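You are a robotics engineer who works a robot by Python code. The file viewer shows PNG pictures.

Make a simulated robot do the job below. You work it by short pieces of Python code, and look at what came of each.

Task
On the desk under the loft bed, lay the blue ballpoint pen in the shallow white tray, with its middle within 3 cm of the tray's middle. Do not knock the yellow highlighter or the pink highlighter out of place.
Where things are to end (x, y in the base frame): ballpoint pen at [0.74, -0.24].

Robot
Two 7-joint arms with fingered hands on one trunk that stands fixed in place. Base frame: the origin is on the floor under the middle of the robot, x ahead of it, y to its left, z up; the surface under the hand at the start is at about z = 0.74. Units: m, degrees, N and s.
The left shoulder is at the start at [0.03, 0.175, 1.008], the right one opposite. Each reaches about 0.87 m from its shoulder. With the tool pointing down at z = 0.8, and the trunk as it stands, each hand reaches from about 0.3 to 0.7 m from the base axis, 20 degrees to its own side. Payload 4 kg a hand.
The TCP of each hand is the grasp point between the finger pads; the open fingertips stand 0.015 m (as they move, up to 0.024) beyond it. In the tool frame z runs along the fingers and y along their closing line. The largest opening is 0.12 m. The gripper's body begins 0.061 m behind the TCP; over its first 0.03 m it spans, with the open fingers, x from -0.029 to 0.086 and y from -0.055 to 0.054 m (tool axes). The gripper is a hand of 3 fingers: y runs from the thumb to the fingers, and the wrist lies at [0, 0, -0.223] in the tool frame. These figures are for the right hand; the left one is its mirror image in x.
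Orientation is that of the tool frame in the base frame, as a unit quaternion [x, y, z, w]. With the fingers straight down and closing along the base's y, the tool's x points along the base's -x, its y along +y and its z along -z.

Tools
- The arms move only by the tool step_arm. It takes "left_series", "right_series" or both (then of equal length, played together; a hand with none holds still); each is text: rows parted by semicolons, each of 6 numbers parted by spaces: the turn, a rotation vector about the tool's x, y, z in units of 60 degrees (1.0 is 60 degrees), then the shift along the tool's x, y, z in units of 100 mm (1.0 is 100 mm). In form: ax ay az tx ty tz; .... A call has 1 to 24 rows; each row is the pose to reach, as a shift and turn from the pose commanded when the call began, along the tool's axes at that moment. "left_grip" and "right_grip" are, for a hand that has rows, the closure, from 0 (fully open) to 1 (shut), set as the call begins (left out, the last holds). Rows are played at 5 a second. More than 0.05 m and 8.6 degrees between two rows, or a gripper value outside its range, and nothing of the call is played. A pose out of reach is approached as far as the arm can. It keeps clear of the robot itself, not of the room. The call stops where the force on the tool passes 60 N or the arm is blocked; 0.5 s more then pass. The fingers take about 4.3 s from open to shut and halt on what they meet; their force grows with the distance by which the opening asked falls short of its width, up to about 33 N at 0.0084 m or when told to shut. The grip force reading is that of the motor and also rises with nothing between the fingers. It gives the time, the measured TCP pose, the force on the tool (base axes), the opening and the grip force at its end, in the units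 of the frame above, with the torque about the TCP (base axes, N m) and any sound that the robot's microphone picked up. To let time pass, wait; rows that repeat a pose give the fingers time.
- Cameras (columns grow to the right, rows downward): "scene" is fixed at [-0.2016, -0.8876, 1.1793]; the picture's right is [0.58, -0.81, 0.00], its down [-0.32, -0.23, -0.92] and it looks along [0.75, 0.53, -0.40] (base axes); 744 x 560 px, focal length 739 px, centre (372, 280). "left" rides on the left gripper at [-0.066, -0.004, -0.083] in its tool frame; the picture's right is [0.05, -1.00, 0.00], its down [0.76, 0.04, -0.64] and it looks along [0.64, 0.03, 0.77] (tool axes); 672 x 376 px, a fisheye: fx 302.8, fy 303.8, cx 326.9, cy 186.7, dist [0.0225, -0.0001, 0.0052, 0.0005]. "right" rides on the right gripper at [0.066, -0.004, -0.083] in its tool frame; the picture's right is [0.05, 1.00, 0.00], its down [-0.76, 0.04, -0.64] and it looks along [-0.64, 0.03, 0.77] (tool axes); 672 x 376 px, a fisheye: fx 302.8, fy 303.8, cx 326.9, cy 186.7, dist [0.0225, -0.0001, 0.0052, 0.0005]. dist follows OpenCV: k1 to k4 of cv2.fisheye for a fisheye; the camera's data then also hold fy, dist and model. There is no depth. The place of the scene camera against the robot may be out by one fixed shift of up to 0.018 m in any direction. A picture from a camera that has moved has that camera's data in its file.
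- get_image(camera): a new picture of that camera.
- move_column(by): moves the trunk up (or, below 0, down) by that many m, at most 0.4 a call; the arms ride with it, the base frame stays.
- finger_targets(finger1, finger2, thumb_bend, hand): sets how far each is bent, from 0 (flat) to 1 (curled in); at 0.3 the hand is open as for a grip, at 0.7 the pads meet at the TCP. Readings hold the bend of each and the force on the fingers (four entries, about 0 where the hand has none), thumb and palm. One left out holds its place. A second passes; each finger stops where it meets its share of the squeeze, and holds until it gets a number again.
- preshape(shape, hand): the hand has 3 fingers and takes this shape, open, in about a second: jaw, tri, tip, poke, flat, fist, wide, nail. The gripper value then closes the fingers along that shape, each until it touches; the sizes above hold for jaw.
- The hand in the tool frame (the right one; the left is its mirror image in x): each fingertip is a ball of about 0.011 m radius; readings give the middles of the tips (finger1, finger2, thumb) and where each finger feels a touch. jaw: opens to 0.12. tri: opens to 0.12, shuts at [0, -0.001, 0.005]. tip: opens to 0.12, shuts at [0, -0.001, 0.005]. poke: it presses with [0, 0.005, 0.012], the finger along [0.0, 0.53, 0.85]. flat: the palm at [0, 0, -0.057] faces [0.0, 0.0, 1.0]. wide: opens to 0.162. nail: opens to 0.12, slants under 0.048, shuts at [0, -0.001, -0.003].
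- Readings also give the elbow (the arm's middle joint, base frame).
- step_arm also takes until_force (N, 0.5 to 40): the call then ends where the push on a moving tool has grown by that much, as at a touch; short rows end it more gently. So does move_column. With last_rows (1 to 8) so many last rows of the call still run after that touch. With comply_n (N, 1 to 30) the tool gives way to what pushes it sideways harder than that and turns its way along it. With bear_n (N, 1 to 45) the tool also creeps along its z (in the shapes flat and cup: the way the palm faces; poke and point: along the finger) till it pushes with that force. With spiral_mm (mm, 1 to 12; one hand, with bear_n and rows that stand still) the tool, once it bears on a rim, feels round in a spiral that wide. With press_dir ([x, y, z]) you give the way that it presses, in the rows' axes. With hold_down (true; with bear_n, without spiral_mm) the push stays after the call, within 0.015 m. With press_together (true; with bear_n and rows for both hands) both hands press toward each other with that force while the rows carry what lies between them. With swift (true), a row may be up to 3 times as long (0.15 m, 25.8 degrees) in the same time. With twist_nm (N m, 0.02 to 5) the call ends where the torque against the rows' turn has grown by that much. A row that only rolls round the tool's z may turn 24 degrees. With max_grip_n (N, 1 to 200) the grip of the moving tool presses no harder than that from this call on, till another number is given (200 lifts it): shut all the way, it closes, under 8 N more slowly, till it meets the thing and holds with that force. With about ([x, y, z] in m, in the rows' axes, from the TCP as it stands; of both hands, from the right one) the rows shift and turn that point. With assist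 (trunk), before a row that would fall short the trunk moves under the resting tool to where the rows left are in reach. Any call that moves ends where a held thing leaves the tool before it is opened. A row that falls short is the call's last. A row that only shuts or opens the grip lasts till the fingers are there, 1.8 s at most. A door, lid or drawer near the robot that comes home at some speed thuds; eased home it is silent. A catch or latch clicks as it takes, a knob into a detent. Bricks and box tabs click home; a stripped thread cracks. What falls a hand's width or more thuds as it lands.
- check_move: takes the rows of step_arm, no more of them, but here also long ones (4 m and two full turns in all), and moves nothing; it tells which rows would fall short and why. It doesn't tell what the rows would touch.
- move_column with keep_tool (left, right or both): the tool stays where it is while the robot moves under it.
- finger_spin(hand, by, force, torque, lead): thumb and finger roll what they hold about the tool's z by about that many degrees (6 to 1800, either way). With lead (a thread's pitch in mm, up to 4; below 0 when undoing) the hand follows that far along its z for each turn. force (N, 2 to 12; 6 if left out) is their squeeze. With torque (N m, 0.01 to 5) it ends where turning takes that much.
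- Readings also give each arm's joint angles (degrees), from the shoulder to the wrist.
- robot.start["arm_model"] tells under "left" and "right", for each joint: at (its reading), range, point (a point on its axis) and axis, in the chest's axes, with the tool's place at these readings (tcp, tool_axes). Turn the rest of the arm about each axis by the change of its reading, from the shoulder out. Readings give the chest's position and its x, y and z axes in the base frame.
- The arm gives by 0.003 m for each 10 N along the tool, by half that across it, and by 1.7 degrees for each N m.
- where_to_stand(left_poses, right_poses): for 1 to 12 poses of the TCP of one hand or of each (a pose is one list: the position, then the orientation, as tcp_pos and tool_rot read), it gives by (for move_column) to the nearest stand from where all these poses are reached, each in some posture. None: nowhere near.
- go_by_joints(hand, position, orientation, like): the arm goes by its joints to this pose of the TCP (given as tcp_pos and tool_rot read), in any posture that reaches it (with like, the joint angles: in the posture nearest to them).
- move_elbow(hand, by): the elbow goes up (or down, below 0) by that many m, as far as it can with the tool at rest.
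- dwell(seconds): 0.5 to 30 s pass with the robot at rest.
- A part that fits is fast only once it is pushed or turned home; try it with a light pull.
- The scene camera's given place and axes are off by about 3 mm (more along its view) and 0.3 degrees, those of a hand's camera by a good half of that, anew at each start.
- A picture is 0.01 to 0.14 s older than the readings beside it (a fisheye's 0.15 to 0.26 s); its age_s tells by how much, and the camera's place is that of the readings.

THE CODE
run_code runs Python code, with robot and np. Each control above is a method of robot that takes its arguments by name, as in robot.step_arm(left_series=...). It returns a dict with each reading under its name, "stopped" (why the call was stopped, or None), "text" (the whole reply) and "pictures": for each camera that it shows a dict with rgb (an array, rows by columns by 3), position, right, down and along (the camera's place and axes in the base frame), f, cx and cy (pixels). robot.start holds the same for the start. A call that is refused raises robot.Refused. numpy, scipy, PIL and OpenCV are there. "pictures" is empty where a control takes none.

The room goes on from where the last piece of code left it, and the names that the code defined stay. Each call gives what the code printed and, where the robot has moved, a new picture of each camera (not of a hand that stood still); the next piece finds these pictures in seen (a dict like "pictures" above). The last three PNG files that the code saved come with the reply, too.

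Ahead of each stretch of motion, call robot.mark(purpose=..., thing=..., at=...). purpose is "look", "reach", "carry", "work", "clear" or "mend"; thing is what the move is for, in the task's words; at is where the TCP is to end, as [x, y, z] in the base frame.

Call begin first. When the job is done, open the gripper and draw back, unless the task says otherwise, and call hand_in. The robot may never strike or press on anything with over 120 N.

Request:
begin()

```text
The code runs in /workdir/runs/start0.
time_s: 0.0
left_tcp_pos: [0.4459, -0.0257, 1.0313]
left_tool_rot: [0.0, 1.0, 0.0, 0.0]
left_wrist_force: [-0.4, -0.2, -0.9]
left_wrist_torque: [0.01, -0.03, 0.04]
left_gripper_width: 0.1199
left_finger_force: 0.0
left_shape: jaw
left_bend: [0.3, 0.3, 0.3]
left_finger forces: [0.1, 0.1, 0.0, 0.0, 0.1, 0.0]
left_fingertips: [[-0.015, 0.0706, 0.0052], [0.0154, 0.0713, 0.0046], [0.0005, -0.0717, 0.0028]]
left_joint angles: [-37.1, 31.9, -5.8, 84.2, -14.3, 75.4, 126.9]
left_elbow: [0.1949, 0.1528, 1.2983]
right_tcp_pos: [0.3637, -0.3822, 0.9607]
right_tool_rot: [0.001, 1.0, 0.0, -0.001]
right_wrist_force: [0.1, 0.4, -1.0]
right_wrist_torque: [0.01, 0.0, -0.02]
right_gripper_width: 0.1203
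right_finger_force: 0.1
right_shape: jaw
right_bend: [0.3, 0.3, 0.3]
right_finger forces: [0.0, 0.0, 0.0, 0.0, 0.0, 0.1]
right_fingertips: [[0.0149, 0.0707, 0.0052], [-0.0152, 0.0705, 0.0053], [0.0003, -0.0725, 0.0032]]
right_joint angles: [-5.3, 5.4, -29.3, 109.2, -18.3, 59.1, -105.1]
right_elbow: [0.0952, -0.2971, 1.3112]
trunk travel left (down, up): [-0.069, 0.471]
chest position: [0.0008, 0.0003, 1.0069]
chest axes: [[1.0, 0.0, -0.0003], [0.0, 1.0, 0.0], [0.0003, 0.0, 1.0]]
at 0 s; pictures: scene, right, left
```

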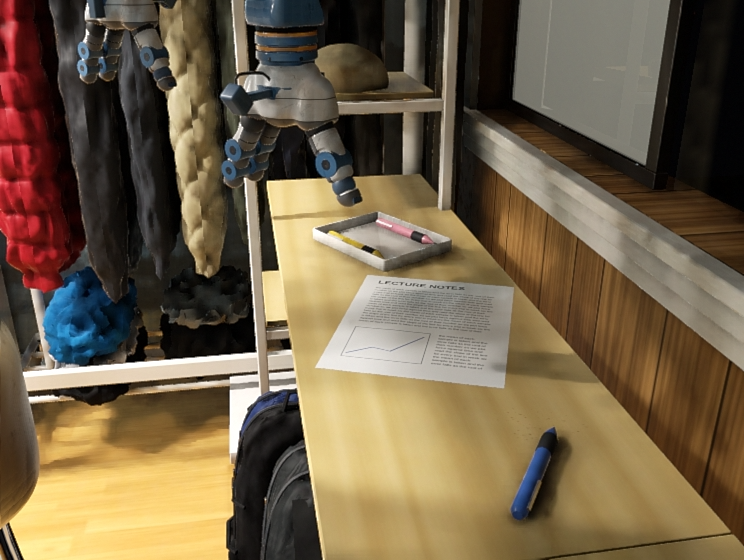

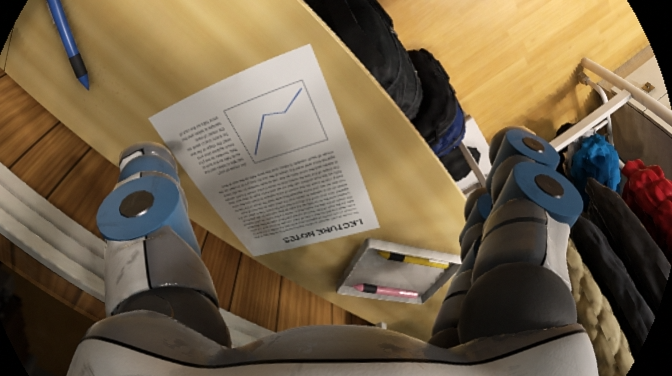

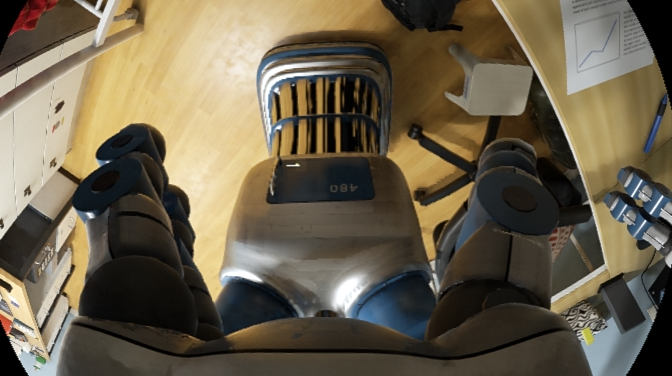

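```python
import cv2, json
from PIL import Image
from scipy.spatial.transform import Rotation as R
S=robot.start
for k,v in S.items():
    if k not in('pictures','text'): print(k, v)
P=S['pictures']
for c,p in P.items():
    print(c,{k:v for k,v in p.items() if k!='rgb'})
def crop(p,box,s,name):
    im=Image.fromarray(np.asarray(p['rgb']).astype(np.uint8)).crop(box)
    im=im.resize((im.width*s,im.height*s),Image.BICUBIC); im.save(name)
crop(P['scene'],(490,410,590,540),7,'a.png')
crop(P['scene'],(300,190,470,290),6,'b.png')
crop(P['right'],(0,0,480,330),3,'c.png')
```

```text
stopped None
time_s 0.0
left_tcp_pos [0.4459, -0.0257, 1.0313]
left_tool_rot [0.0, 1.0, 0.0, 0.0]
left_wrist_force [-0.4, -0.2, -0.9]
left_wrist_torque [0.01, -0.03, 0.04]
left_gripper_width 0.1199
left_finger_force 0.0
left_shape jaw
left_bend [0.3, 0.3, 0.3]
left_finger forces [0.1, 0.1, 0.0, 0.0, 0.1, 0.0]
left_fingertips [[-0.015, 0.0706, 0.0052], [0.0154, 0.0713, 0.0046], [0.0005, -0.0717, 0.0028]]
left_joint angles [-37.1, 31.9, -5.8, 84.2, -14.3, 75.4, 126.9]
left_elbow [0.1949, 0.1528, 1.2983]
right_tcp_pos [0.3637, -0.3822, 0.9607]
right_tool_rot [0.001, 1.0, 0.0, -0.001]
right_wrist_force [0.1, 0.4, -1.0]
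right_wrist_torque [0.01, 0.0, -0.02]
right_gripper_width 0.1203
right_finger_force 0.1
right_shape jaw
right_bend [0.3, 0.3, 0.3]
right_finger forces [0.0, 0.0, 0.0, 0.0, 0.0, 0.1]
right_fingertips [[0.0149, 0.0707, 0.0052], [-0.0152, 0.0705, 0.0053], [0.0003, -0.0725, 0.0032]]
right_joint angles [-5.3, 5.4, -29.3, 109.2, -18.3, 59.1, -105.1]
right_elbow [0.0952, -0.2971, 1.3112]
trunk travel left (down, up) [-0.069, 0.471]
chest position [0.0008, 0.0003, 1.0069]
chest axes [[1.0, 0.0, -0.0003], [0.0, 1.0, 0.0], [0.0003, 0.0, 1.0]]
arm_model {'left': {'at': [-37.15, 31.85, -5.79, 84.17, -14.34, 75.4, 126.95], 'range': [[-129.0, 129.0], [-84.0, 118.0], [-147.0, 147.0], [2.0, 147.0], [-164.0, 164.0], [-115.0, 115.0], [-172.0, 172.0]], 'point': [[0.0297, 0.1202, -0.1501], [0.0297, 0.175, 0.0002], [0.0717, 0.1742, 0.0908], [0.196, 0.1513, 0.2897], [0.2844, 0.096, 0.2987], [0.4461, -0.0255, 0.2462], [0.4461, -0.0255, 0.1762]], 'axis': [[-0.0003, 0.3429, 0.9394], [0.6039, 0.7488, -0.2732], [-0.4204, 0.0081, -0.9073], [0.5325, 0.8118, -0.2395], [-0.7736, 0.5816, 0.2516], [0.601, 0.7993, 0.0002], [-0.0006, 0.0001, 1.0]], 'slides': [False, False, False, False, False, False, False], 'tcp': [0.4462, -0.0255, 0.0236], 'tool_axes': [[-1.0, -0.0001, -0.0006], [-0.0001, 1.0, -0.0001], [0.0006, -0.0001, -1.0]]}, 'right': {'at': [-5.32, 5.42, -29.27, 109.21, -18.33, 59.1, -105.14], 'range': [[-129.0, 129.0], [-84.0, 118.0], [-147.0, 147.0], [2.0, 147.0], [-164.0, 164.0], [-115.0, 115.0], [-172.0, 172.0]], 'point': [[0.0297, -0.1201, -0.1501], [0.0297, -0.175, 0.0002], [0.039, -0.2082, 0.0939], [0.0937, -0.2986, 0.3047], [0.1891, -0.3361, 0.2836], [0.3622, -0.3829, 0.1764], [0.3622, -0.3829, 0.1064]], 'axis': [[0.0003, 0.3429, -0.9394], [-0.0928, 0.9353, 0.3414], [0.0938, -0.3331, 0.9382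], [0.4037, 0.8742, 0.27], [0.8286, -0.2241, -0.5131], [0.2611, 0.9653, 0.0], [0.0006, -0.0001, -1.0]], 'slides': [False, False, False, False, False, False, False], 'tcp': [0.3623, -0.3829, -0.0462], 'tool_axes': [[-1.0, 0.0, -0.0006], [0.0, 1.0, -0.0001], [0.0006, -0.0001, -1.0]]}}
scene {'position': array([-0.2016, -0.8876,  1.1793]), 'right': array([ 0.5809, -0.8139,  0.    ]), 'down': array([-0.3215, -0.2295, -0.9187]), 'along': array([ 0.7478,  0.5337, -0.395 ]), 'f': 739.2, 'cx': 372.0, 'cy': 280.0, 'age_s': 0.096}
right {'position': array([ 0.2968, -0.3869,  1.0455]), 'right': array([-5.410e-02,  9.985e-01,  1.000e-04]), 'down': array([0.7645, 0.0414, 0.6433]), 'along': array([ 0.6424,  0.0349, -0.7656]), 'f': 302.8, 'cx': 326.9, 'cy': 186.7, 'fy': 303.8, 'dist': array([ 0.0225, -0.0001,  0.0052,  0.0005]), 'model': 'fisheye', 'age_s': 0.233}
left {'position': array([ 0.5146, -0.0307,  1.1132]), 'right': array([-5.500e-02, -9.984e-01,  1.000e-04]), 'down': array([-0.7646,  0.0422,  0.643 ]), 'along': array([-0.6421,  0.0353, -0.7658]), 'f': 302.8, 'cx': 326.9, 'cy': 186.7, 'fy': 303.8, 'dist': array([ 0.0225, -0.0001,  0.0052,  0.0005]), 'model': 'fisheye', 'age_s': 0.245}
at 0 s; pictures: a.png, b.png, c.png
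```

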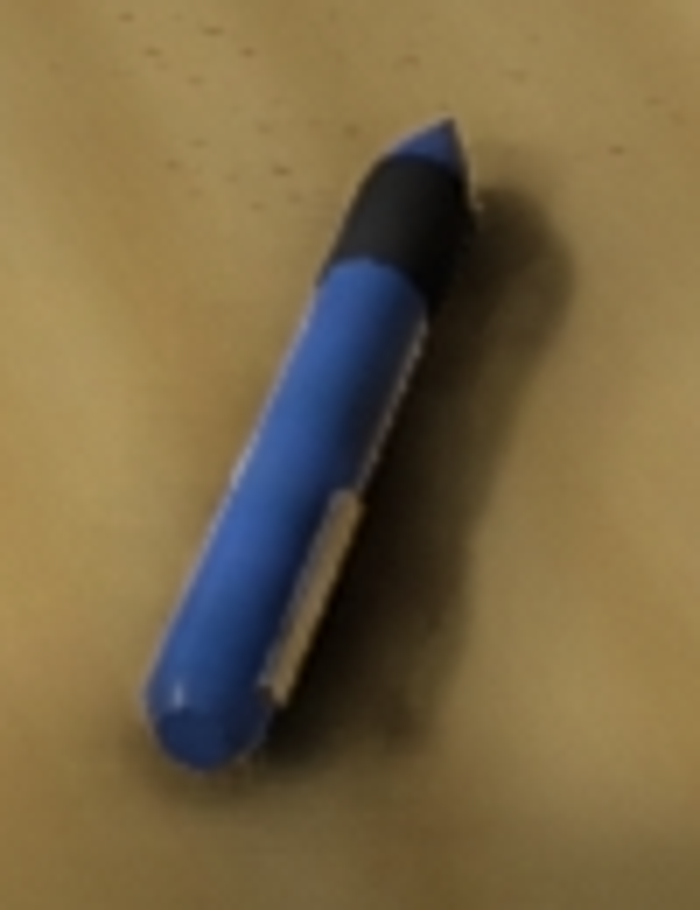

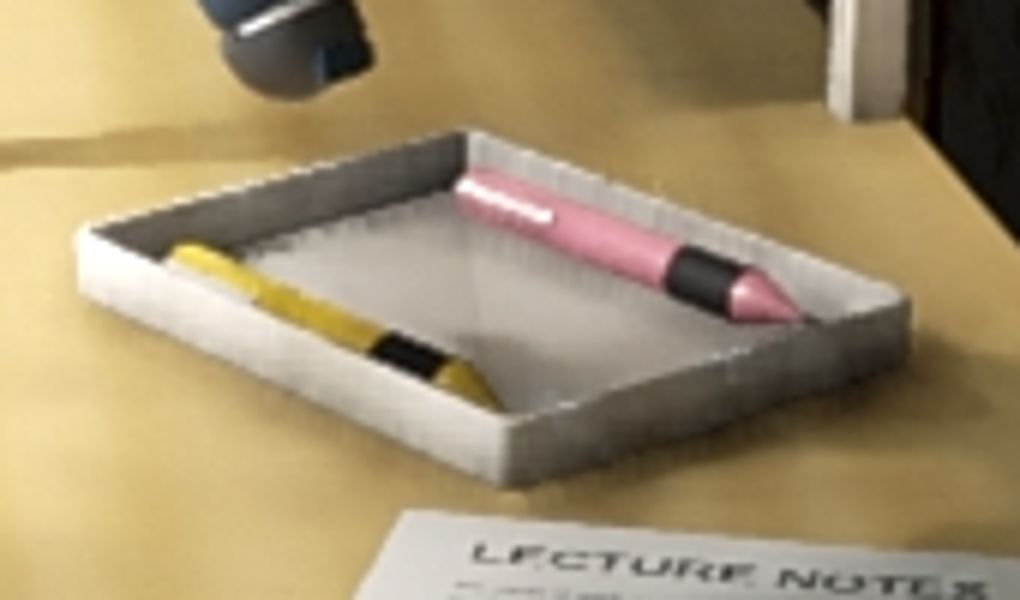

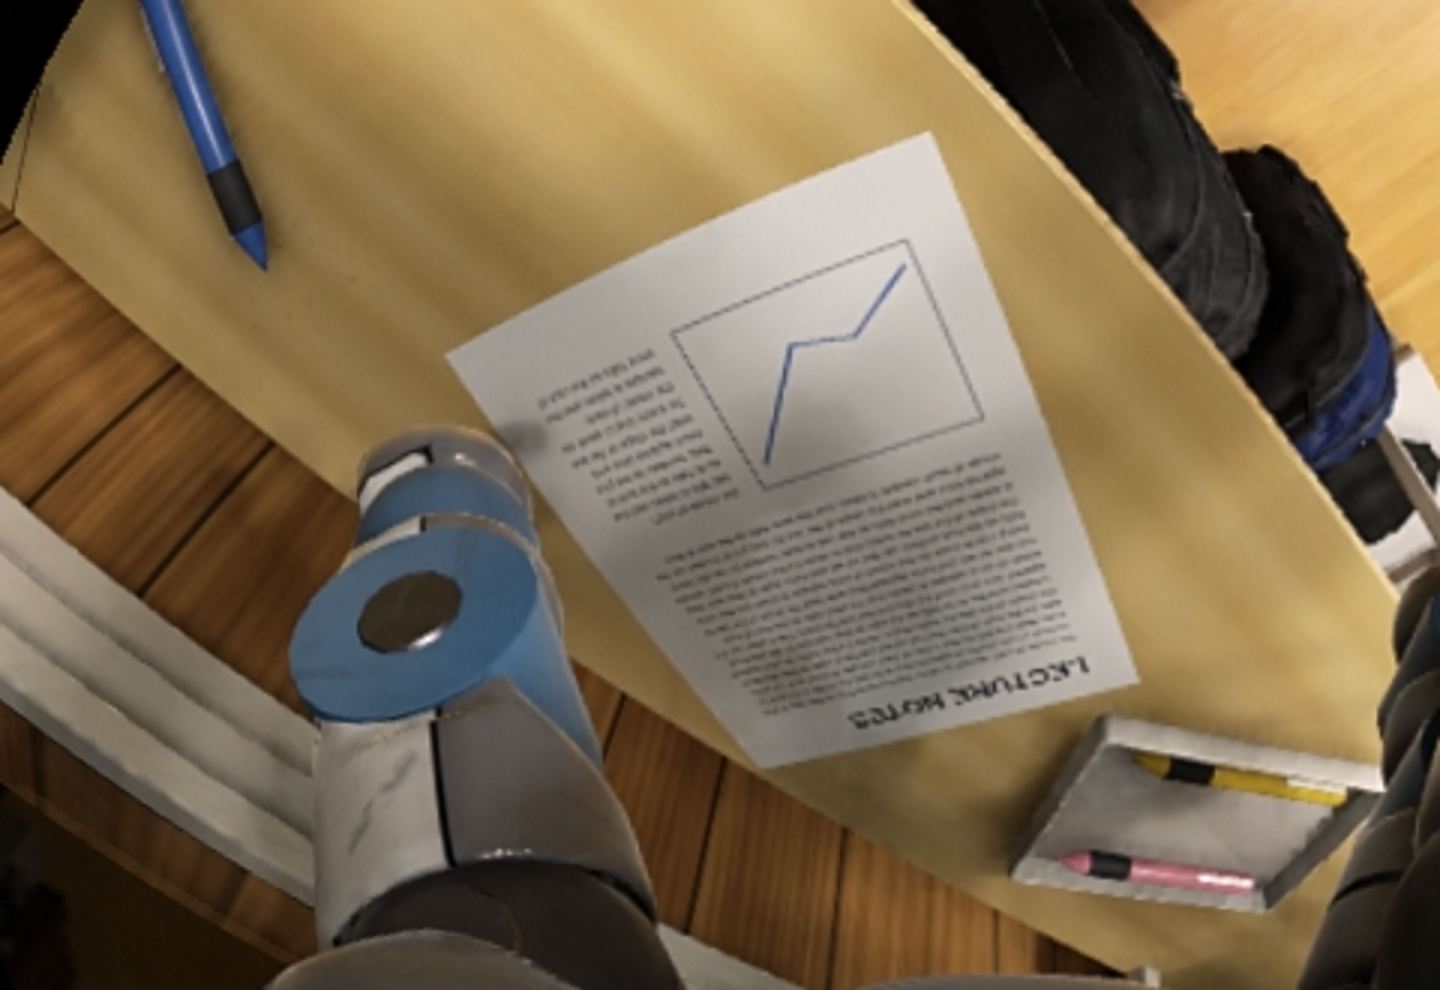

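```python
def ray(p,u,v):
    if p.get('model')=='fisheye':
        K=np.array([[p['f'],0,p['cx']],[0,p['fy'],p['cy']],[0,0,1]])
        x=(u-p['cx'])/p['f']; y=(v-p['cy'])/p['fy']
        td=np.hypot(x,y); k=p['dist']; t=td
        for i in range(30):
            t=t-(t*(1+k[0]*t**2+k[1]*t**4+k[2]*t**6+k[3]*t**8)-td)/(1+3*k[0]*t**2+5*k[1]*t**4+7*k[2]*t**6+9*k[3]*t**8)
        d=np.array([np.sin(t)*x/td,np.sin(t)*y/td,np.cos(t)])
    else:
        d=np.array([(u-p['cx'])/p['f'],(v-p['cy'])/p['f'],1])
    w=d[0]*np.array(p['right'])+d[1]*np.array(p['down'])+d[2]*np.array(p['along'])
    return np.array(p['position']),w/np.linalg.norm(w)
def onz(p,u,v,z):
    o,d=ray(p,u,v); return o+d*(z-o[2])/d[2]
def proj(p,X):
    X=np.array(X)-p['position']; c=np.array([X@p['right'],X@p['down'],X@p['along']])
    if p.get('model')=='fisheye':
        r=np.hypot(c[0],c[1]); t=np.arctan2(r,c[2]); k=p['dist']
        td=t*(1+k[0]*t**2+k[1]*t**4+k[2]*t**6+k[3]*t**8)
        return np.array([p['cx']+p['f']*td*c[0]/r,p['cy']+p['fy']*td*c[1]/r])
    return np.array([p['cx']+p['f']*c[0]/c[2],p['cy']+p['f']*c[1]/c[2]])
def tri(*rs):
    A=np.zeros((3,3));b=np.zeros(3)
    for o,d in rs:
        M=np.eye(3)-np.outer(d,d);A+=M;b+=M@o
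    X=np.linalg.solve(A,b)
    return X,[float(np.linalg.norm(np.cross(X-o,d))) for o,d in rs]
np.set_printoptions(precision=4,suppress=True)
sc,rc,lc=P['scene'],P['right'],P['left']
def c3(x,y): return (x+.5)/3-.5,(y+.5)/3-.5
def b6(x,y): return 300+(x+.5)/6-.5,190+(y+.5)/6-.5
def a7(x,y): return 490+(x+.5)/7-.5,410+(y+.5)/7-.5
pairs={'pen tip':(a7(450,120),c3(266,270)),
'paper BL':((315.5,366.5),c3(931,131)),'paper BR':((504,388),c3(445,355)),'paper TR':((513.5,287),c3(757,768)),'paper TL':((367,275),c3(1140,682)),
'tray near':(b6(507,425),c3(1105,716)),'tray right':(b6(910,297),c3(1012,876)),'tray far':(b6(468,130),c3(1268,909)),'pink tip':(b6(805,318),c3(1060,861))}
for k,(a,b) in pairs.items():
    print(k,*tri(ray(sc,*a),ray(rc,*b)), onz(sc,*a,.74),onz(rc,*b,.74))
print('pen end',onz(sc,*a7(200,738),.747),'tip',onz(sc,*a7(450,120),.747))
print('tray left',onz(sc,*b6(80,232),.765))
crop(lc,(540,0,672,200),6,'a.png')
```

```text
pen tip [ 0.4065 -0.6745  0.7524] [0.002126223815065776, 0.0021262238150658312] [ 0.4276 -0.6685  0.74  ] [ 0.4093 -0.6842  0.74  ]
paper BL [ 0.3673 -0.4001  0.7492] [0.0009702018398909529, 0.0009702018398908898] [ 0.3804 -0.3901  0.74  ] [ 0.3688 -0.3998  0.74  ]
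paper BR [ 0.4529 -0.5975  0.7467] [0.0020088426665399784, 0.0020088426665401736] [ 0.4662 -0.5931  0.74  ] [ 0.4544 -0.6003  0.74  ]
paper TR [ 0.7019 -0.4897  0.7507] [0.002373247775066249, 0.0023732477750661876] [ 0.7298 -0.4787  0.74  ] [ 0.7127 -0.492   0.74  ]
paper TL [ 0.6165 -0.2934  0.7519] [0.0012065658803870484, 0.0012065658803871169] [ 0.6414 -0.2766  0.74  ] [ 0.6279 -0.2892  0.74  ]
tray near [ 0.6232 -0.3146  0.7742] [0.0064687255149492645, 0.006468725514949181] [ 0.706  -0.2636  0.74  ] [ 0.6547 -0.3031  0.74  ]
tray right [ 0.7751 -0.344   0.7698] [0.0034070798810334566, 0.003407079881033629] [ 0.8552 -0.3015  0.74  ] [ 0.8197 -0.3387  0.74  ]
tray far [ 0.8133 -0.1729  0.7745] [0.003234224480741797, 0.0032342244807419145] [ 0.9083 -0.1086  0.74  ] [ 0.8718 -0.1465  0.74  ]
pink tip [ 0.7711 -0.3148  0.7599] [0.002275129476498732, 0.002275129476498495] [ 0.8227 -0.2859  0.74  ] [ 0.7996 -0.3095  0.74  ]
pen end [ 0.2769 -0.6989  0.747 ] tip [ 0.4176 -0.672   0.747 ]
tray left [ 0.7053 -0.1173  0.765 ]
at 0 s; pictures: a.png
```

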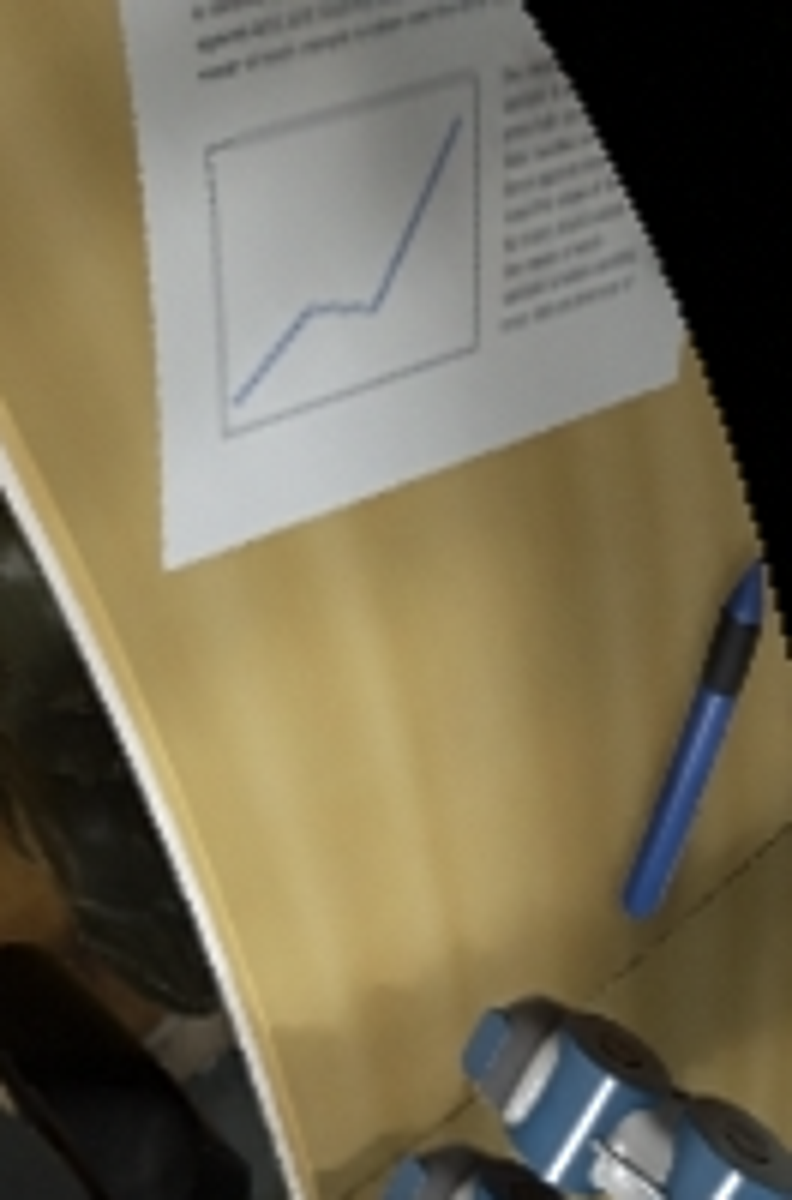

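```python
crop(sc,(300,260,530,400),5,'a.png')
crop(rc,(320,225,480,315),8,'b.png')
crop(sc,(400,0,744,560),2,'c.png')
def l6(x,y): return 540+(x+.5)/6-.5,(y+.5)/6-.5
for k,a,b in [('BL',l6(165,571),c3(931,131)),('BR',l6(677,380),c3(445,355)),('tip',l6(760,558),c3(266,270)),('chartBL',l6(225,437),c3(907,239)),('chartBR',l6(477,349),c3(671,333)),('chartTL',l6(208,151),c3(984,419)),('chartTR',l6(476,70),c3(765,492))]:
    print(k,*tri(ray(lc,*a),ray(rc,*b)))
```

```text
BL [ 0.3688 -0.3999  0.7408] [0.0002789517263751246, 0.00027895172637505325]
BR [ 0.4532 -0.5988  0.7413] [0.0006533643547093151, 0.0006533643547092616]
tip [ 0.4062 -0.6767  0.7469] [0.0006773180060468908, 0.0006773180060466801]
chartBL [ 0.408  -0.4071  0.741 ] [0.00024783162559035757, 0.0002478316255902452]
chartBR [ 0.446  -0.4967  0.7414] [2.0584827659668304e-05, 2.058482765953532e-05]
chartTL [ 0.4794 -0.376   0.7422] [0.00015702747032014523, 0.00015702747032023964]
chartTR [ 0.5182 -0.4652  0.7423] [0.0003307914366538546, 0.0003307914366540592]
at 0 s; pictures: a.png, b.png, c.png
```

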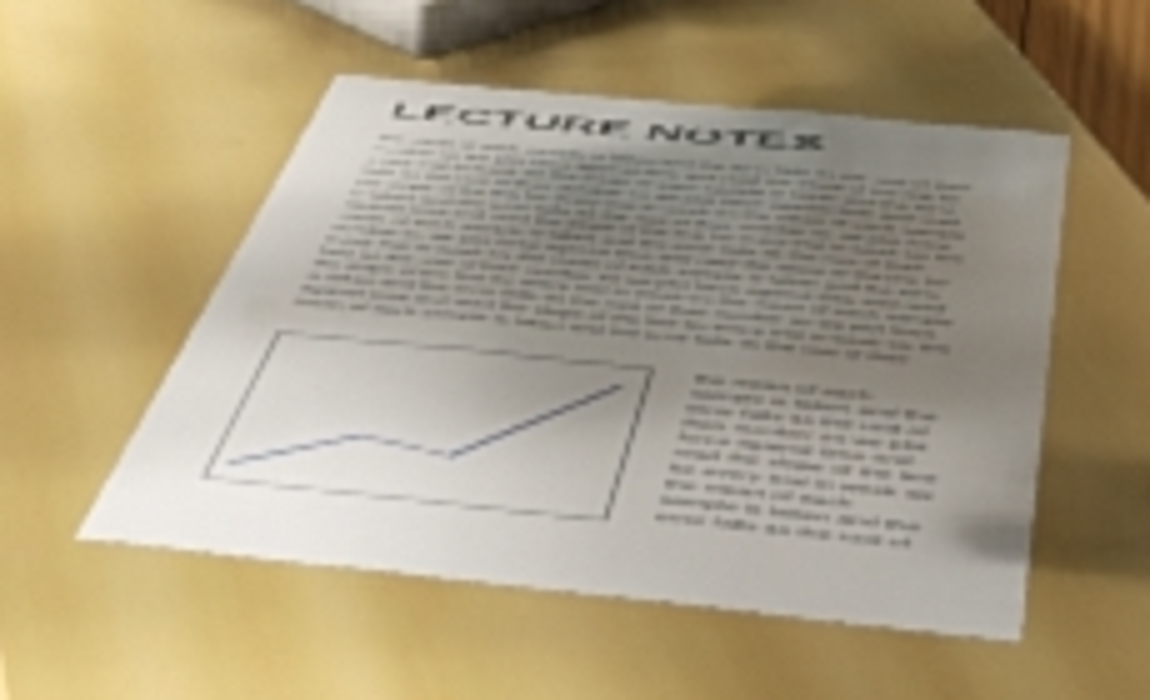

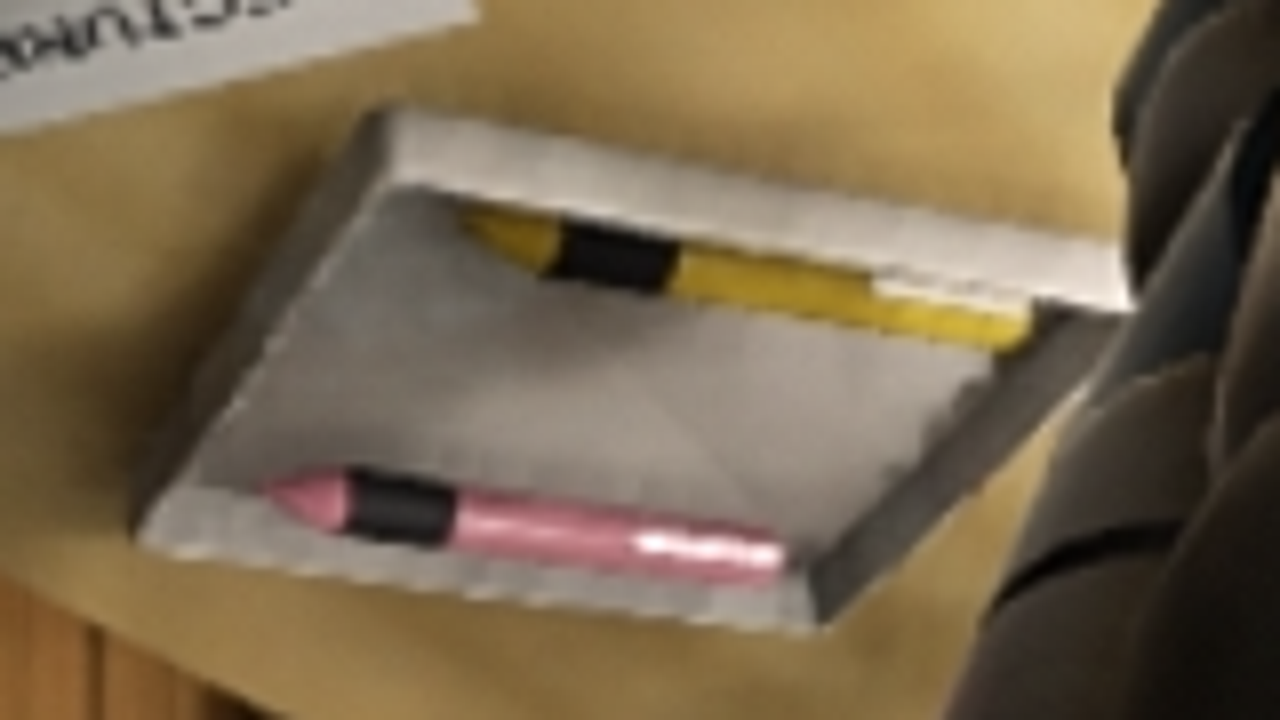

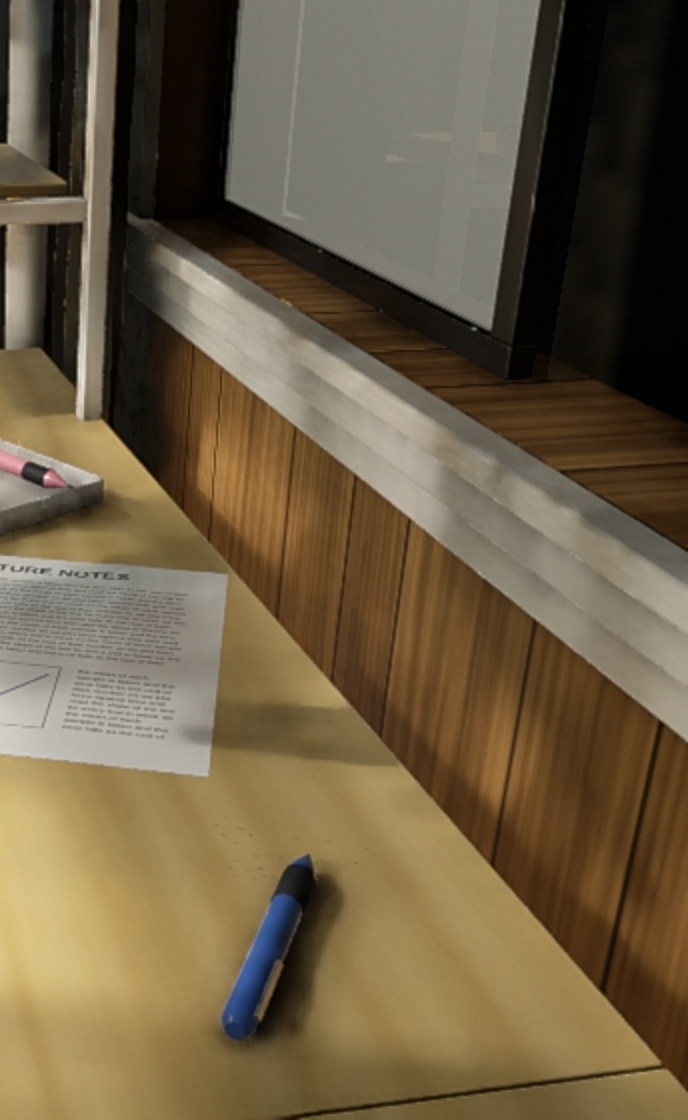

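```python
from scipy.optimize import least_squares
def a5(x,y): return 300+(x+.5)/5-.5,260+(y+.5)/5-.5
def b8(x,y): return 320+(x+.5)/8-.5,225+(y+.5)/8-.5
zd=.741
cor=[(a5(76,539),c3(931,131)),(a5(1021,641),c3(445,355)),(a5(1069,135),c3(757,768)),(a5(335,74),c3(1140,682)),
(a5(205,477),c3(907,239)),(a5(608,520),c3(671,333)),(a5(277,331),c3(984,419)),(a5(653,369),c3(765,492))]
Xs=[onz(rc,*b,zd) for a,b in cor]+[np.array([0.4062,-0.6767,0.7469])]
us=[a for a,b in cor]+[a7(450,120)]
def adj(p,x):
    q=dict(p); r=R.from_rotvec(x[3:]); q['position']=p['position']+x[:3]
    for k in('right','down','along'): q[k]=r.apply(p[k])
    return q
f=lambda x: np.concatenate([np.concatenate([proj(adj(sc,x),X)-u for X,u in zip(Xs,us)]),x[:3]/.012,x[3:]/.005])
sol=least_squares(f,np.zeros(6)); xs=sol.x; print(xs,sol.fun)
sc2=adj(sc,xs)
print('end',tri(ray(sc2,*a7(200,738)),ray(lc,*l6(637,915))),onz(sc2,*a7(200,738),.748))
print('tip',tri(ray(sc2,*a7(450,120)),ray(lc,*l6(760,558)),ray(rc,*c3(266,270))))
print('band', tri(ray(sc2,*a7(372,305)),ray(lc,*l6(720,690)),ray(rc,*c3(223,168))))
print('rc axis',onz(rc,*c3(223,168),.748),onz(rc,*c3(165,0),.748),onz(rc,*c3(266,270),.748))
for k,a,b in [('near',b6(507,425),b8(385,180)),('near bottom',b6(505,490),b8(388,103)),('right',b6(910,297),b8(135,545)),('far',b6(468,128),b8(818,635)),('left',b6(78,230),b8(1150,312)),('pink tip',b6(805,318),b8(258,490)),('pink end',b6(465,185),b8(787,555)),('yel end',b6(178,258),b8(1030,328))]:
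    print(k,*tri(ray(sc2,*a),ray(rc,*b)))
print('yel tip',onz(rc,*b8(460,218),.752),onz(rc,*b8(1030,328),.752))
# pen diameter
o,d1=ray(sc2,*a7(238,470));o,d2=ray(sc2,*a7(352,510)); print('dia',np.linalg.norm(d1-d2)*np.linalg.norm(o-[.32,-.69,.748]))
print('desk back edge',[onz(sc2,u,v,zd) for u,v in[(452,210),(600,382),(731,533)]])
print('desk front edge',[onz(sc2,u,v,zd) for u,v in[(267,181),(297,385),(322,555)]])
print('post',onz(sc2,445,209,zd))
```

```text
[-0.0032  0.0019 -0.0034 -0.0008  0.0033 -0.0063] [-0.109  -0.3551  0.0287 -0.2617  1.0341  0.6656  0.0222  0.2225 -0.5118
  0.2352 -0.25    0.063   0.1994  0.1345  0.3187 -0.5328 -0.4511  0.0247
 -0.265   0.1604 -0.2807 -0.1684  0.6561 -1.2636]
end (array([ 0.2669, -0.7028,  0.7476]), [0.0002105257391188866, 0.00021052573911892642]) [ 0.2667 -0.703   0.748 ]
tip (array([ 0.4062, -0.677 ,  0.7469]), [0.00021409202805639752, 0.0007856839982201933, 0.0005735276505010124])
band (array([ 0.3591, -0.6851,  0.7475]), [0.00038296186578598313, 0.001060722788897187, 0.0010946080649953502])
rc axis [ 0.3601 -0.6846  0.748 ] [ 0.2882 -0.6955  0.748 ] [ 0.4063 -0.6765  0.748 ]
near [ 0.65   -0.3059  0.7606] [0.0006024636646359521, 0.000602463664635701]
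near bottom [ 0.6513 -0.3038  0.7413] [0.0002573919138852692, 0.0002573919138853648]
right [ 0.7886 -0.3426  0.7603] [0.00011235219425373422, 0.00011235219425363672]
far [ 0.8394 -0.1619  0.7603] [0.00018082325323785916, 0.00018082325323765883]
left [ 0.6958 -0.1283  0.7625] [0.000654422708083372, 0.0006544227080833863]
pink tip [ 0.7802 -0.3148  0.7504] [0.00037663249767311524, 0.00037663249767312294]
pink end [ 0.8154 -0.1765  0.7509] [0.0014245384755977443, 0.0014245384755976033]
yel end [ 0.7154 -0.1477  0.7521] [0.0010221306993429687, 0.0010221306993430084]
yel tip [ 0.6732 -0.2867  0.752 ] [ 0.7142 -0.1475  0.752 ]
dia 0.014942238324009755
desk back edge [array([ 0.9736, -0.2402,  0.741 ]), array([ 0.5265, -0.6827,  0.741 ]), array([ 0.3555, -0.853 ,  0.741 ])]
desk front edge [array([0.9214, 0.183 , 0.741 ]), array([ 0.3265, -0.4087,  0.741 ]), array([ 0.1422, -0.592 ,  0.741 ])]
post [ 0.9713 -0.2263  0.741 ]
at 0 s; pictures: none, as the robot has not moved
```

```python
def plane(p,a,b):
    o,d1=ray(p,*a);o,d2=ray(p,*b);n=np.cross(d1,d2);return o,n/np.linalg.norm(n)
def hit(pl,r):
    o,n=pl;q,d=r;return q+d*((o-q)@n)/(d@n)
c2=lambda x,y:(400+x/2,y/2)
for nm,pl,pts in [('sill bottom',plane(sc2,c2(130,295),c2(688,742)),[(0,490),(315,730)]),('sill top back',plane(sc2,c2(155,220),c2(688,548)),[(0,650),(310,905)])]:
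    for q in pts:
        X=hit(pl,ray(rc,*c3(*q)));print(nm,X,(X[0]-X[1]-1.026)/2**.5)
R0=R.from_quat([0,1,0,0])
def ori(yaw,tilt=0,axis_heading=75):
    a=np.radians(axis_heading)
    return R.from_rotvec(-np.radians(tilt)*np.array([np.cos(a),np.sin(a),0]))*R.from_euler('z',yaw,degrees=True)*R0
cmd=[np.array(S['right_tcp_pos']),R.from_quat(S['right_tool_rot'])]
def rows(poses,base=None):
    p0,r0=base or cmd
    return '; '.join(' '.join('%.5f'%v for v in np.r_[(r0.inv()*r).as_rotvec()/np.radians(60),r0.inv().apply(np.array(p)-p0)/.1]) for p,r in poses)
g=np.array([.3365,-.6895,.75])
for yaw in (75,-105):
  for t in (15,18,20,22,25):
    poses=[(g+[0,0,.08],ori(10.3)),(g,ori(10.3)),(g+[0,0,.08],ori(10.3)),([.55,-.42,.85],ori((10+yaw)/2,t/2)),([.735,-.235,.81],ori(yaw,t)),([.735,-.235,.755],ori(yaw,t))]
    r=robot.check_move(right_series=rows(poses)); print(yaw,t,ori(yaw,t).apply([0,0,1]),r['text'])
```

```text
sill bottom [ 0.4721 -0.8534  0.8139] 0.2117668968296941
sill bottom [ 0.6195 -0.705   0.814 ] 0.21111689719705692
sill top back [ 0.5623 -0.9126  0.8395] 0.31742269121561034
sill top back [ 0.6648 -0.6954  0.8883] 0.23632964589787964
75 15 [ 0.25   -0.067  -0.9659] right hand would fall short: row 5, 6 (row 5: the arm is stretched; short by 0.012 m and 1.0 degrees; no clear posture reaches the last pose from here; it does with the tool turned by [-8.0, -29.0, 0.0] degrees about the base axes; with assist the robot looks for a place from which the rows are in reach)
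right fingertips at the last pose, as now bent (base frame): [[0.666, -0.233, 0.733], [0.674, -0.204, 0.733], [0.802, -0.253, 0.772]]
75 18 [ 0.2985 -0.08   -0.9511] every row is in reach
right fingertips at the last pose, as now bent (base frame): [[0.667, -0.233, 0.73], [0.675, -0.204, 0.73], [0.801, -0.253, 0.776]]
75 20 [ 0.3304 -0.0885 -0.9397] every row is in reach
right fingertips at the last pose, as now bent (base frame): [[0.668, -0.233, 0.727], [0.676, -0.204, 0.727], [0.8, -0.253, 0.778]]
75 22 [ 0.3618 -0.097  -0.9272] every row is in reach
right fingertips at the last pose, as now bent (base frame): [[0.669, -0.233, 0.725], [0.677, -0.204, 0.725], [0.8, -0.253, 0.781]]
75 25 [ 0.4082 -0.1094 -0.9063] every row is in reach
right fingertips at the last pose, as now bent (base frame): [[0.671, -0.234, 0.722], [0.679, -0.205, 0.722], [0.798, -0.252, 0.784]]
-105 15 [ 0.25   -0.067  -0.9659] right hand would fall short: row 5, 6 (row 5: the arm is stretched; short by 0.009 m and 2.0 degrees; no clear posture reaches the last pose from here; it does with the tool turned by [14.0, -26.0, 6.0] degrees about the base axes; with assist the robot looks for a place from which the rows are in reach)
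right fingertips at the last pose, as now bent (base frame): [[0.804, -0.238, 0.77], [0.797, -0.267, 0.77], [0.668, -0.217, 0.735]]
-105 18 [ 0.2985 -0.08   -0.9511] every row is in reach
right fingertips at the last pose, as now bent (base frame): [[0.804, -0.238, 0.773], [0.796, -0.267, 0.773], [0.669, -0.218, 0.731]]
-105 20 [ 0.3304 -0.0885 -0.9397] every row is in reach
right fingertips at the last pose, as now bent (base frame): [[0.803, -0.238, 0.776], [0.795, -0.267, 0.776], [0.67, -0.218, 0.729]]
-105 22 [ 0.3618 -0.097  -0.9272] every row is in reach
right fingertips at the last pose, as now bent (base frame): [[0.802, -0.238, 0.778], [0.795, -0.267, 0.778], [0.671, -0.218, 0.726]]
-105 25 [ 0.4082 -0.1094 -0.9063] every row is in reach
right fingertips at the last pose, as now bent (base frame): [[0.801, -0.237, 0.781], [0.793, -0.266, 0.781], [0.672, -0.219, 0.723]]
at 0 s; pictures: scene
```

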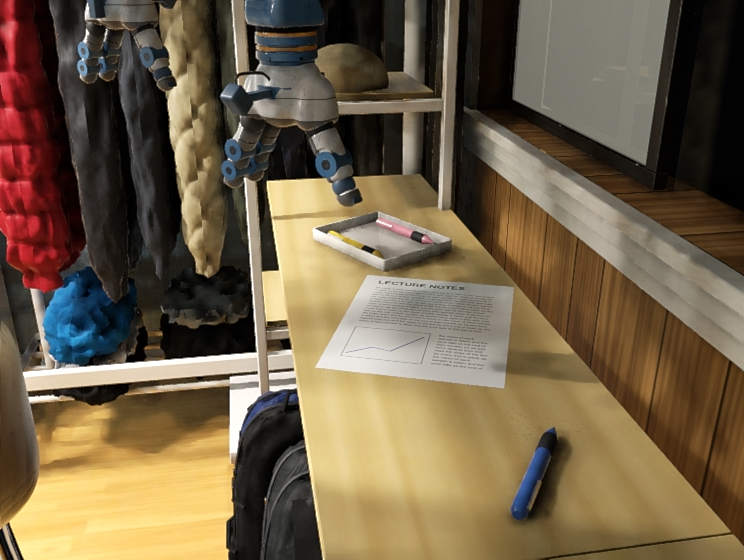

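```python
from scipy.spatial.transform import Slerp
def play(poses,**kw):
    r=robot.step_arm(right_series=rows(poses),**kw)
    cmd[0],cmd[1]=np.array(poses[-1][0]),poses[-1][1]
    show(r); return r
def show(r):
    print('stopped:',r['stopped'])
    print('\n'.join(l for l in r['text'].split('\n') if not l.startswith('left_')))
def bez(pts,s):
    pts=[np.array(p,float) for p in pts]
    while len(pts)>1: pts=[a+(b-a)*s for a,b in zip(pts,pts[1:])]
    return pts[0]
def path(ctrl,r1,n,rs=(0,1)):
    pts=[cmd[0]]+list(ctrl); sl=Slerp([0,1],R.concatenate([cmd[1],r1]))
    ss=np.linspace(0,1,400); Q=np.array([bez(pts,s) for s in ss]); L=np.r_[0,np.cumsum(np.linalg.norm(np.diff(Q,axis=0),axis=1))]
    out=[]
    for i in range(1,n+1):
        t=i/n; e=t*t*(3-2*t); s=np.interp(e*L[-1],L,ss)
        out.append((bez(pts,s),sl(float(np.clip((e-rs[0])/(rs[1]-rs[0]),0,1)))))
    return out
pre=np.array([.3365,-.6895,.80])
robot.mark(purpose='reach',thing='blue ballpoint pen',at=[.3365,-.6895,.75])
show(robot.preshape(shape='nail',hand='right'))
ps=path([[.34,-.66,.93],pre],ori(10.3),16)
print(robot.check_move(right_series=rows(ps))['text'])
r=play(ps,right_grip=.77)
```

```text
stopped: None
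time_s: 0.9
right_tcp_pos: [0.3637, -0.3822, 0.9607]
right_tool_rot: [0.001, 1.0, 0.0, -0.001]
right_wrist_force: [-0.5, -0.8, 0.8]
right_wrist_torque: [0.0, 0.02, 0.01]
right_gripper_width: 0.1203
right_finger_force: 0.0
right_shape: nail
right_bend: [0.3, 0.3, 0.3]
right_finger forces: [0.0, 0.1, 0.1, 0.1, 0.0, 0.0]
right_fingertips: [[0.0149, 0.0707, 0.0052], [-0.0152, 0.0705, 0.0053], [0.0003, -0.0725, 0.0032]]
right_joint angles: [-5.3, 5.4, -29.3, 109.2, -18.3, 59.1, -105.1]
right_elbow: [0.0952, -0.2971, 1.3112]
trunk travel left (down, up): [-0.069, 0.471]
chest position: [0.0008, 0.0002, 1.0069]
chest axes: [[1.0, 0.0, -0.0003], [0.0, 1.0, 0.0], [0.0003, 0.0, 1.0]]
every row is in reach
right fingertips at the last pose, as now bent (base frame): [[0.309, -0.624, 0.795], [0.338, -0.619, 0.795], [0.349, -0.761, 0.797]]
stopped: None
time_s: 4.6
right_tcp_pos: [0.3374, -0.6902, 0.8006]
right_tool_rot: [-0.09, 0.996, 0.001, 0.001]
right_wrist_force: [0.1, -0.3, -0.6]
right_wrist_torque: [-0.04, -0.02, 0.02]
right_gripper_width: 0.0275
right_finger_force: 0.1
right_shape: nail
right_bend: [0.67, 0.67, 0.55]
right_finger forces: [0.0, 0.0, 0.0, 0.0, 0.0, 0.1]
right_fingertips: [[0.0153, 0.024, -0.0035], [-0.0155, 0.024, -0.0032], [0.0004, -0.0263, -0.0043]]
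right_joint angles: [45.1, 46.8, -26.8, 55.8, 10.9, 62.9, -164.7]
right_elbow: [0.2016, -0.4303, 1.1299]
right joints allow a turn about the tool's z of: [360.0, -10.0]
trunk travel left (down, up): [-0.069, 0.471]
chest position: [0.0008, 0.0002, 1.0066]
chest axes: [[1.0, 0.0001, -0.0003], [-0.0001, 1.0, 0.0], [0.0003, 0.0, 1.0]]
at 5 s; pictures: scene, right
```

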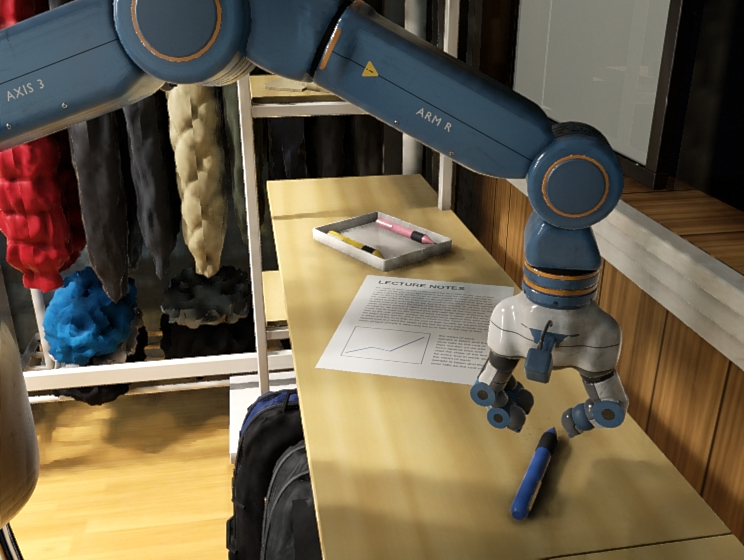

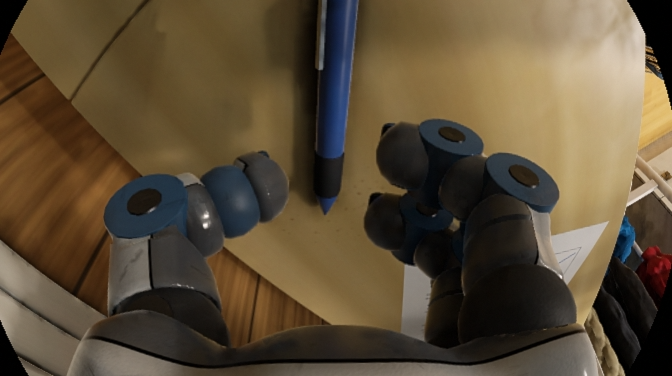

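```python
p=seen['right']
crop(p,(200,0,480,260),4,'a.png')
crop(seen['scene'],(450,330,650,540),5,'b.png')
im=np.asarray(p['rgb']).astype(int)
for v in (5,30,60,80,100,120,140,150):
    row=im[v,290:380]; m=np.where(row[:,2]>row[:,0]+5)[0]+290
    a,b=m.min()-.5,m.max()+.5
    print(v,a,b,onz(p,(a+b)/2,v,.7475),np.linalg.norm(onz(p,a,v,.7475)-onz(p,b,v,.7475)))
print(onz(p,325.5,215,.7475))
print(tri(ray(p,325.5,215),ray(rc,*c3(266,270)),ray(lc,*l6(760,558))))
g=np.array([.3365,-.6895,.747])
poses=[(g,ori(10.3)),(g+[0,0,.06],ori(10.3)),([.55,-.42,.85],ori(45,10)),([.735,-.235,.81],ori(75,19)),([.735,-.235,.755],ori(75,19))]
print(robot.check_move(right_series=rows(poses))['text'])
```

```text
5 327.5 356.5 [ 0.2856 -0.6959  0.7475] 0.012249646760043567
30 322.5 355.5 [ 0.2968 -0.6944  0.7475] 0.01434617842214315
60 320.5 351.5 [ 0.3107 -0.6923  0.7475] 0.014030474827060015
80 321.5 350.5 [ 0.3202 -0.6899  0.7475] 0.01353783393345982
100 320.5 348.5 [ 0.3304 -0.6881  0.7475] 0.013523791396952908
120 318.5 346.5 [ 0.3413 -0.6865  0.7475] 0.014042604890012867
140 318.5 344.5 [ 0.3528 -0.6842  0.7475] 0.013593863548010567
150 318.5 343.5 [ 0.3589 -0.6829  0.7475] 0.01336742100060081
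[ 0.4075 -0.6747  0.7475]
(array([ 0.4062, -0.6751,  0.7483]), [0.0003788038812100421, 0.0008067008280551435, 0.0009191255388120606])
every row is in reach
right fingertips at the last pose, as now bent (base frame): [[0.707, -0.244, 0.751], [0.715, -0.215, 0.751], [0.756, -0.241, 0.769]]
at 5 s; pictures: scene, a.png, b.png
```

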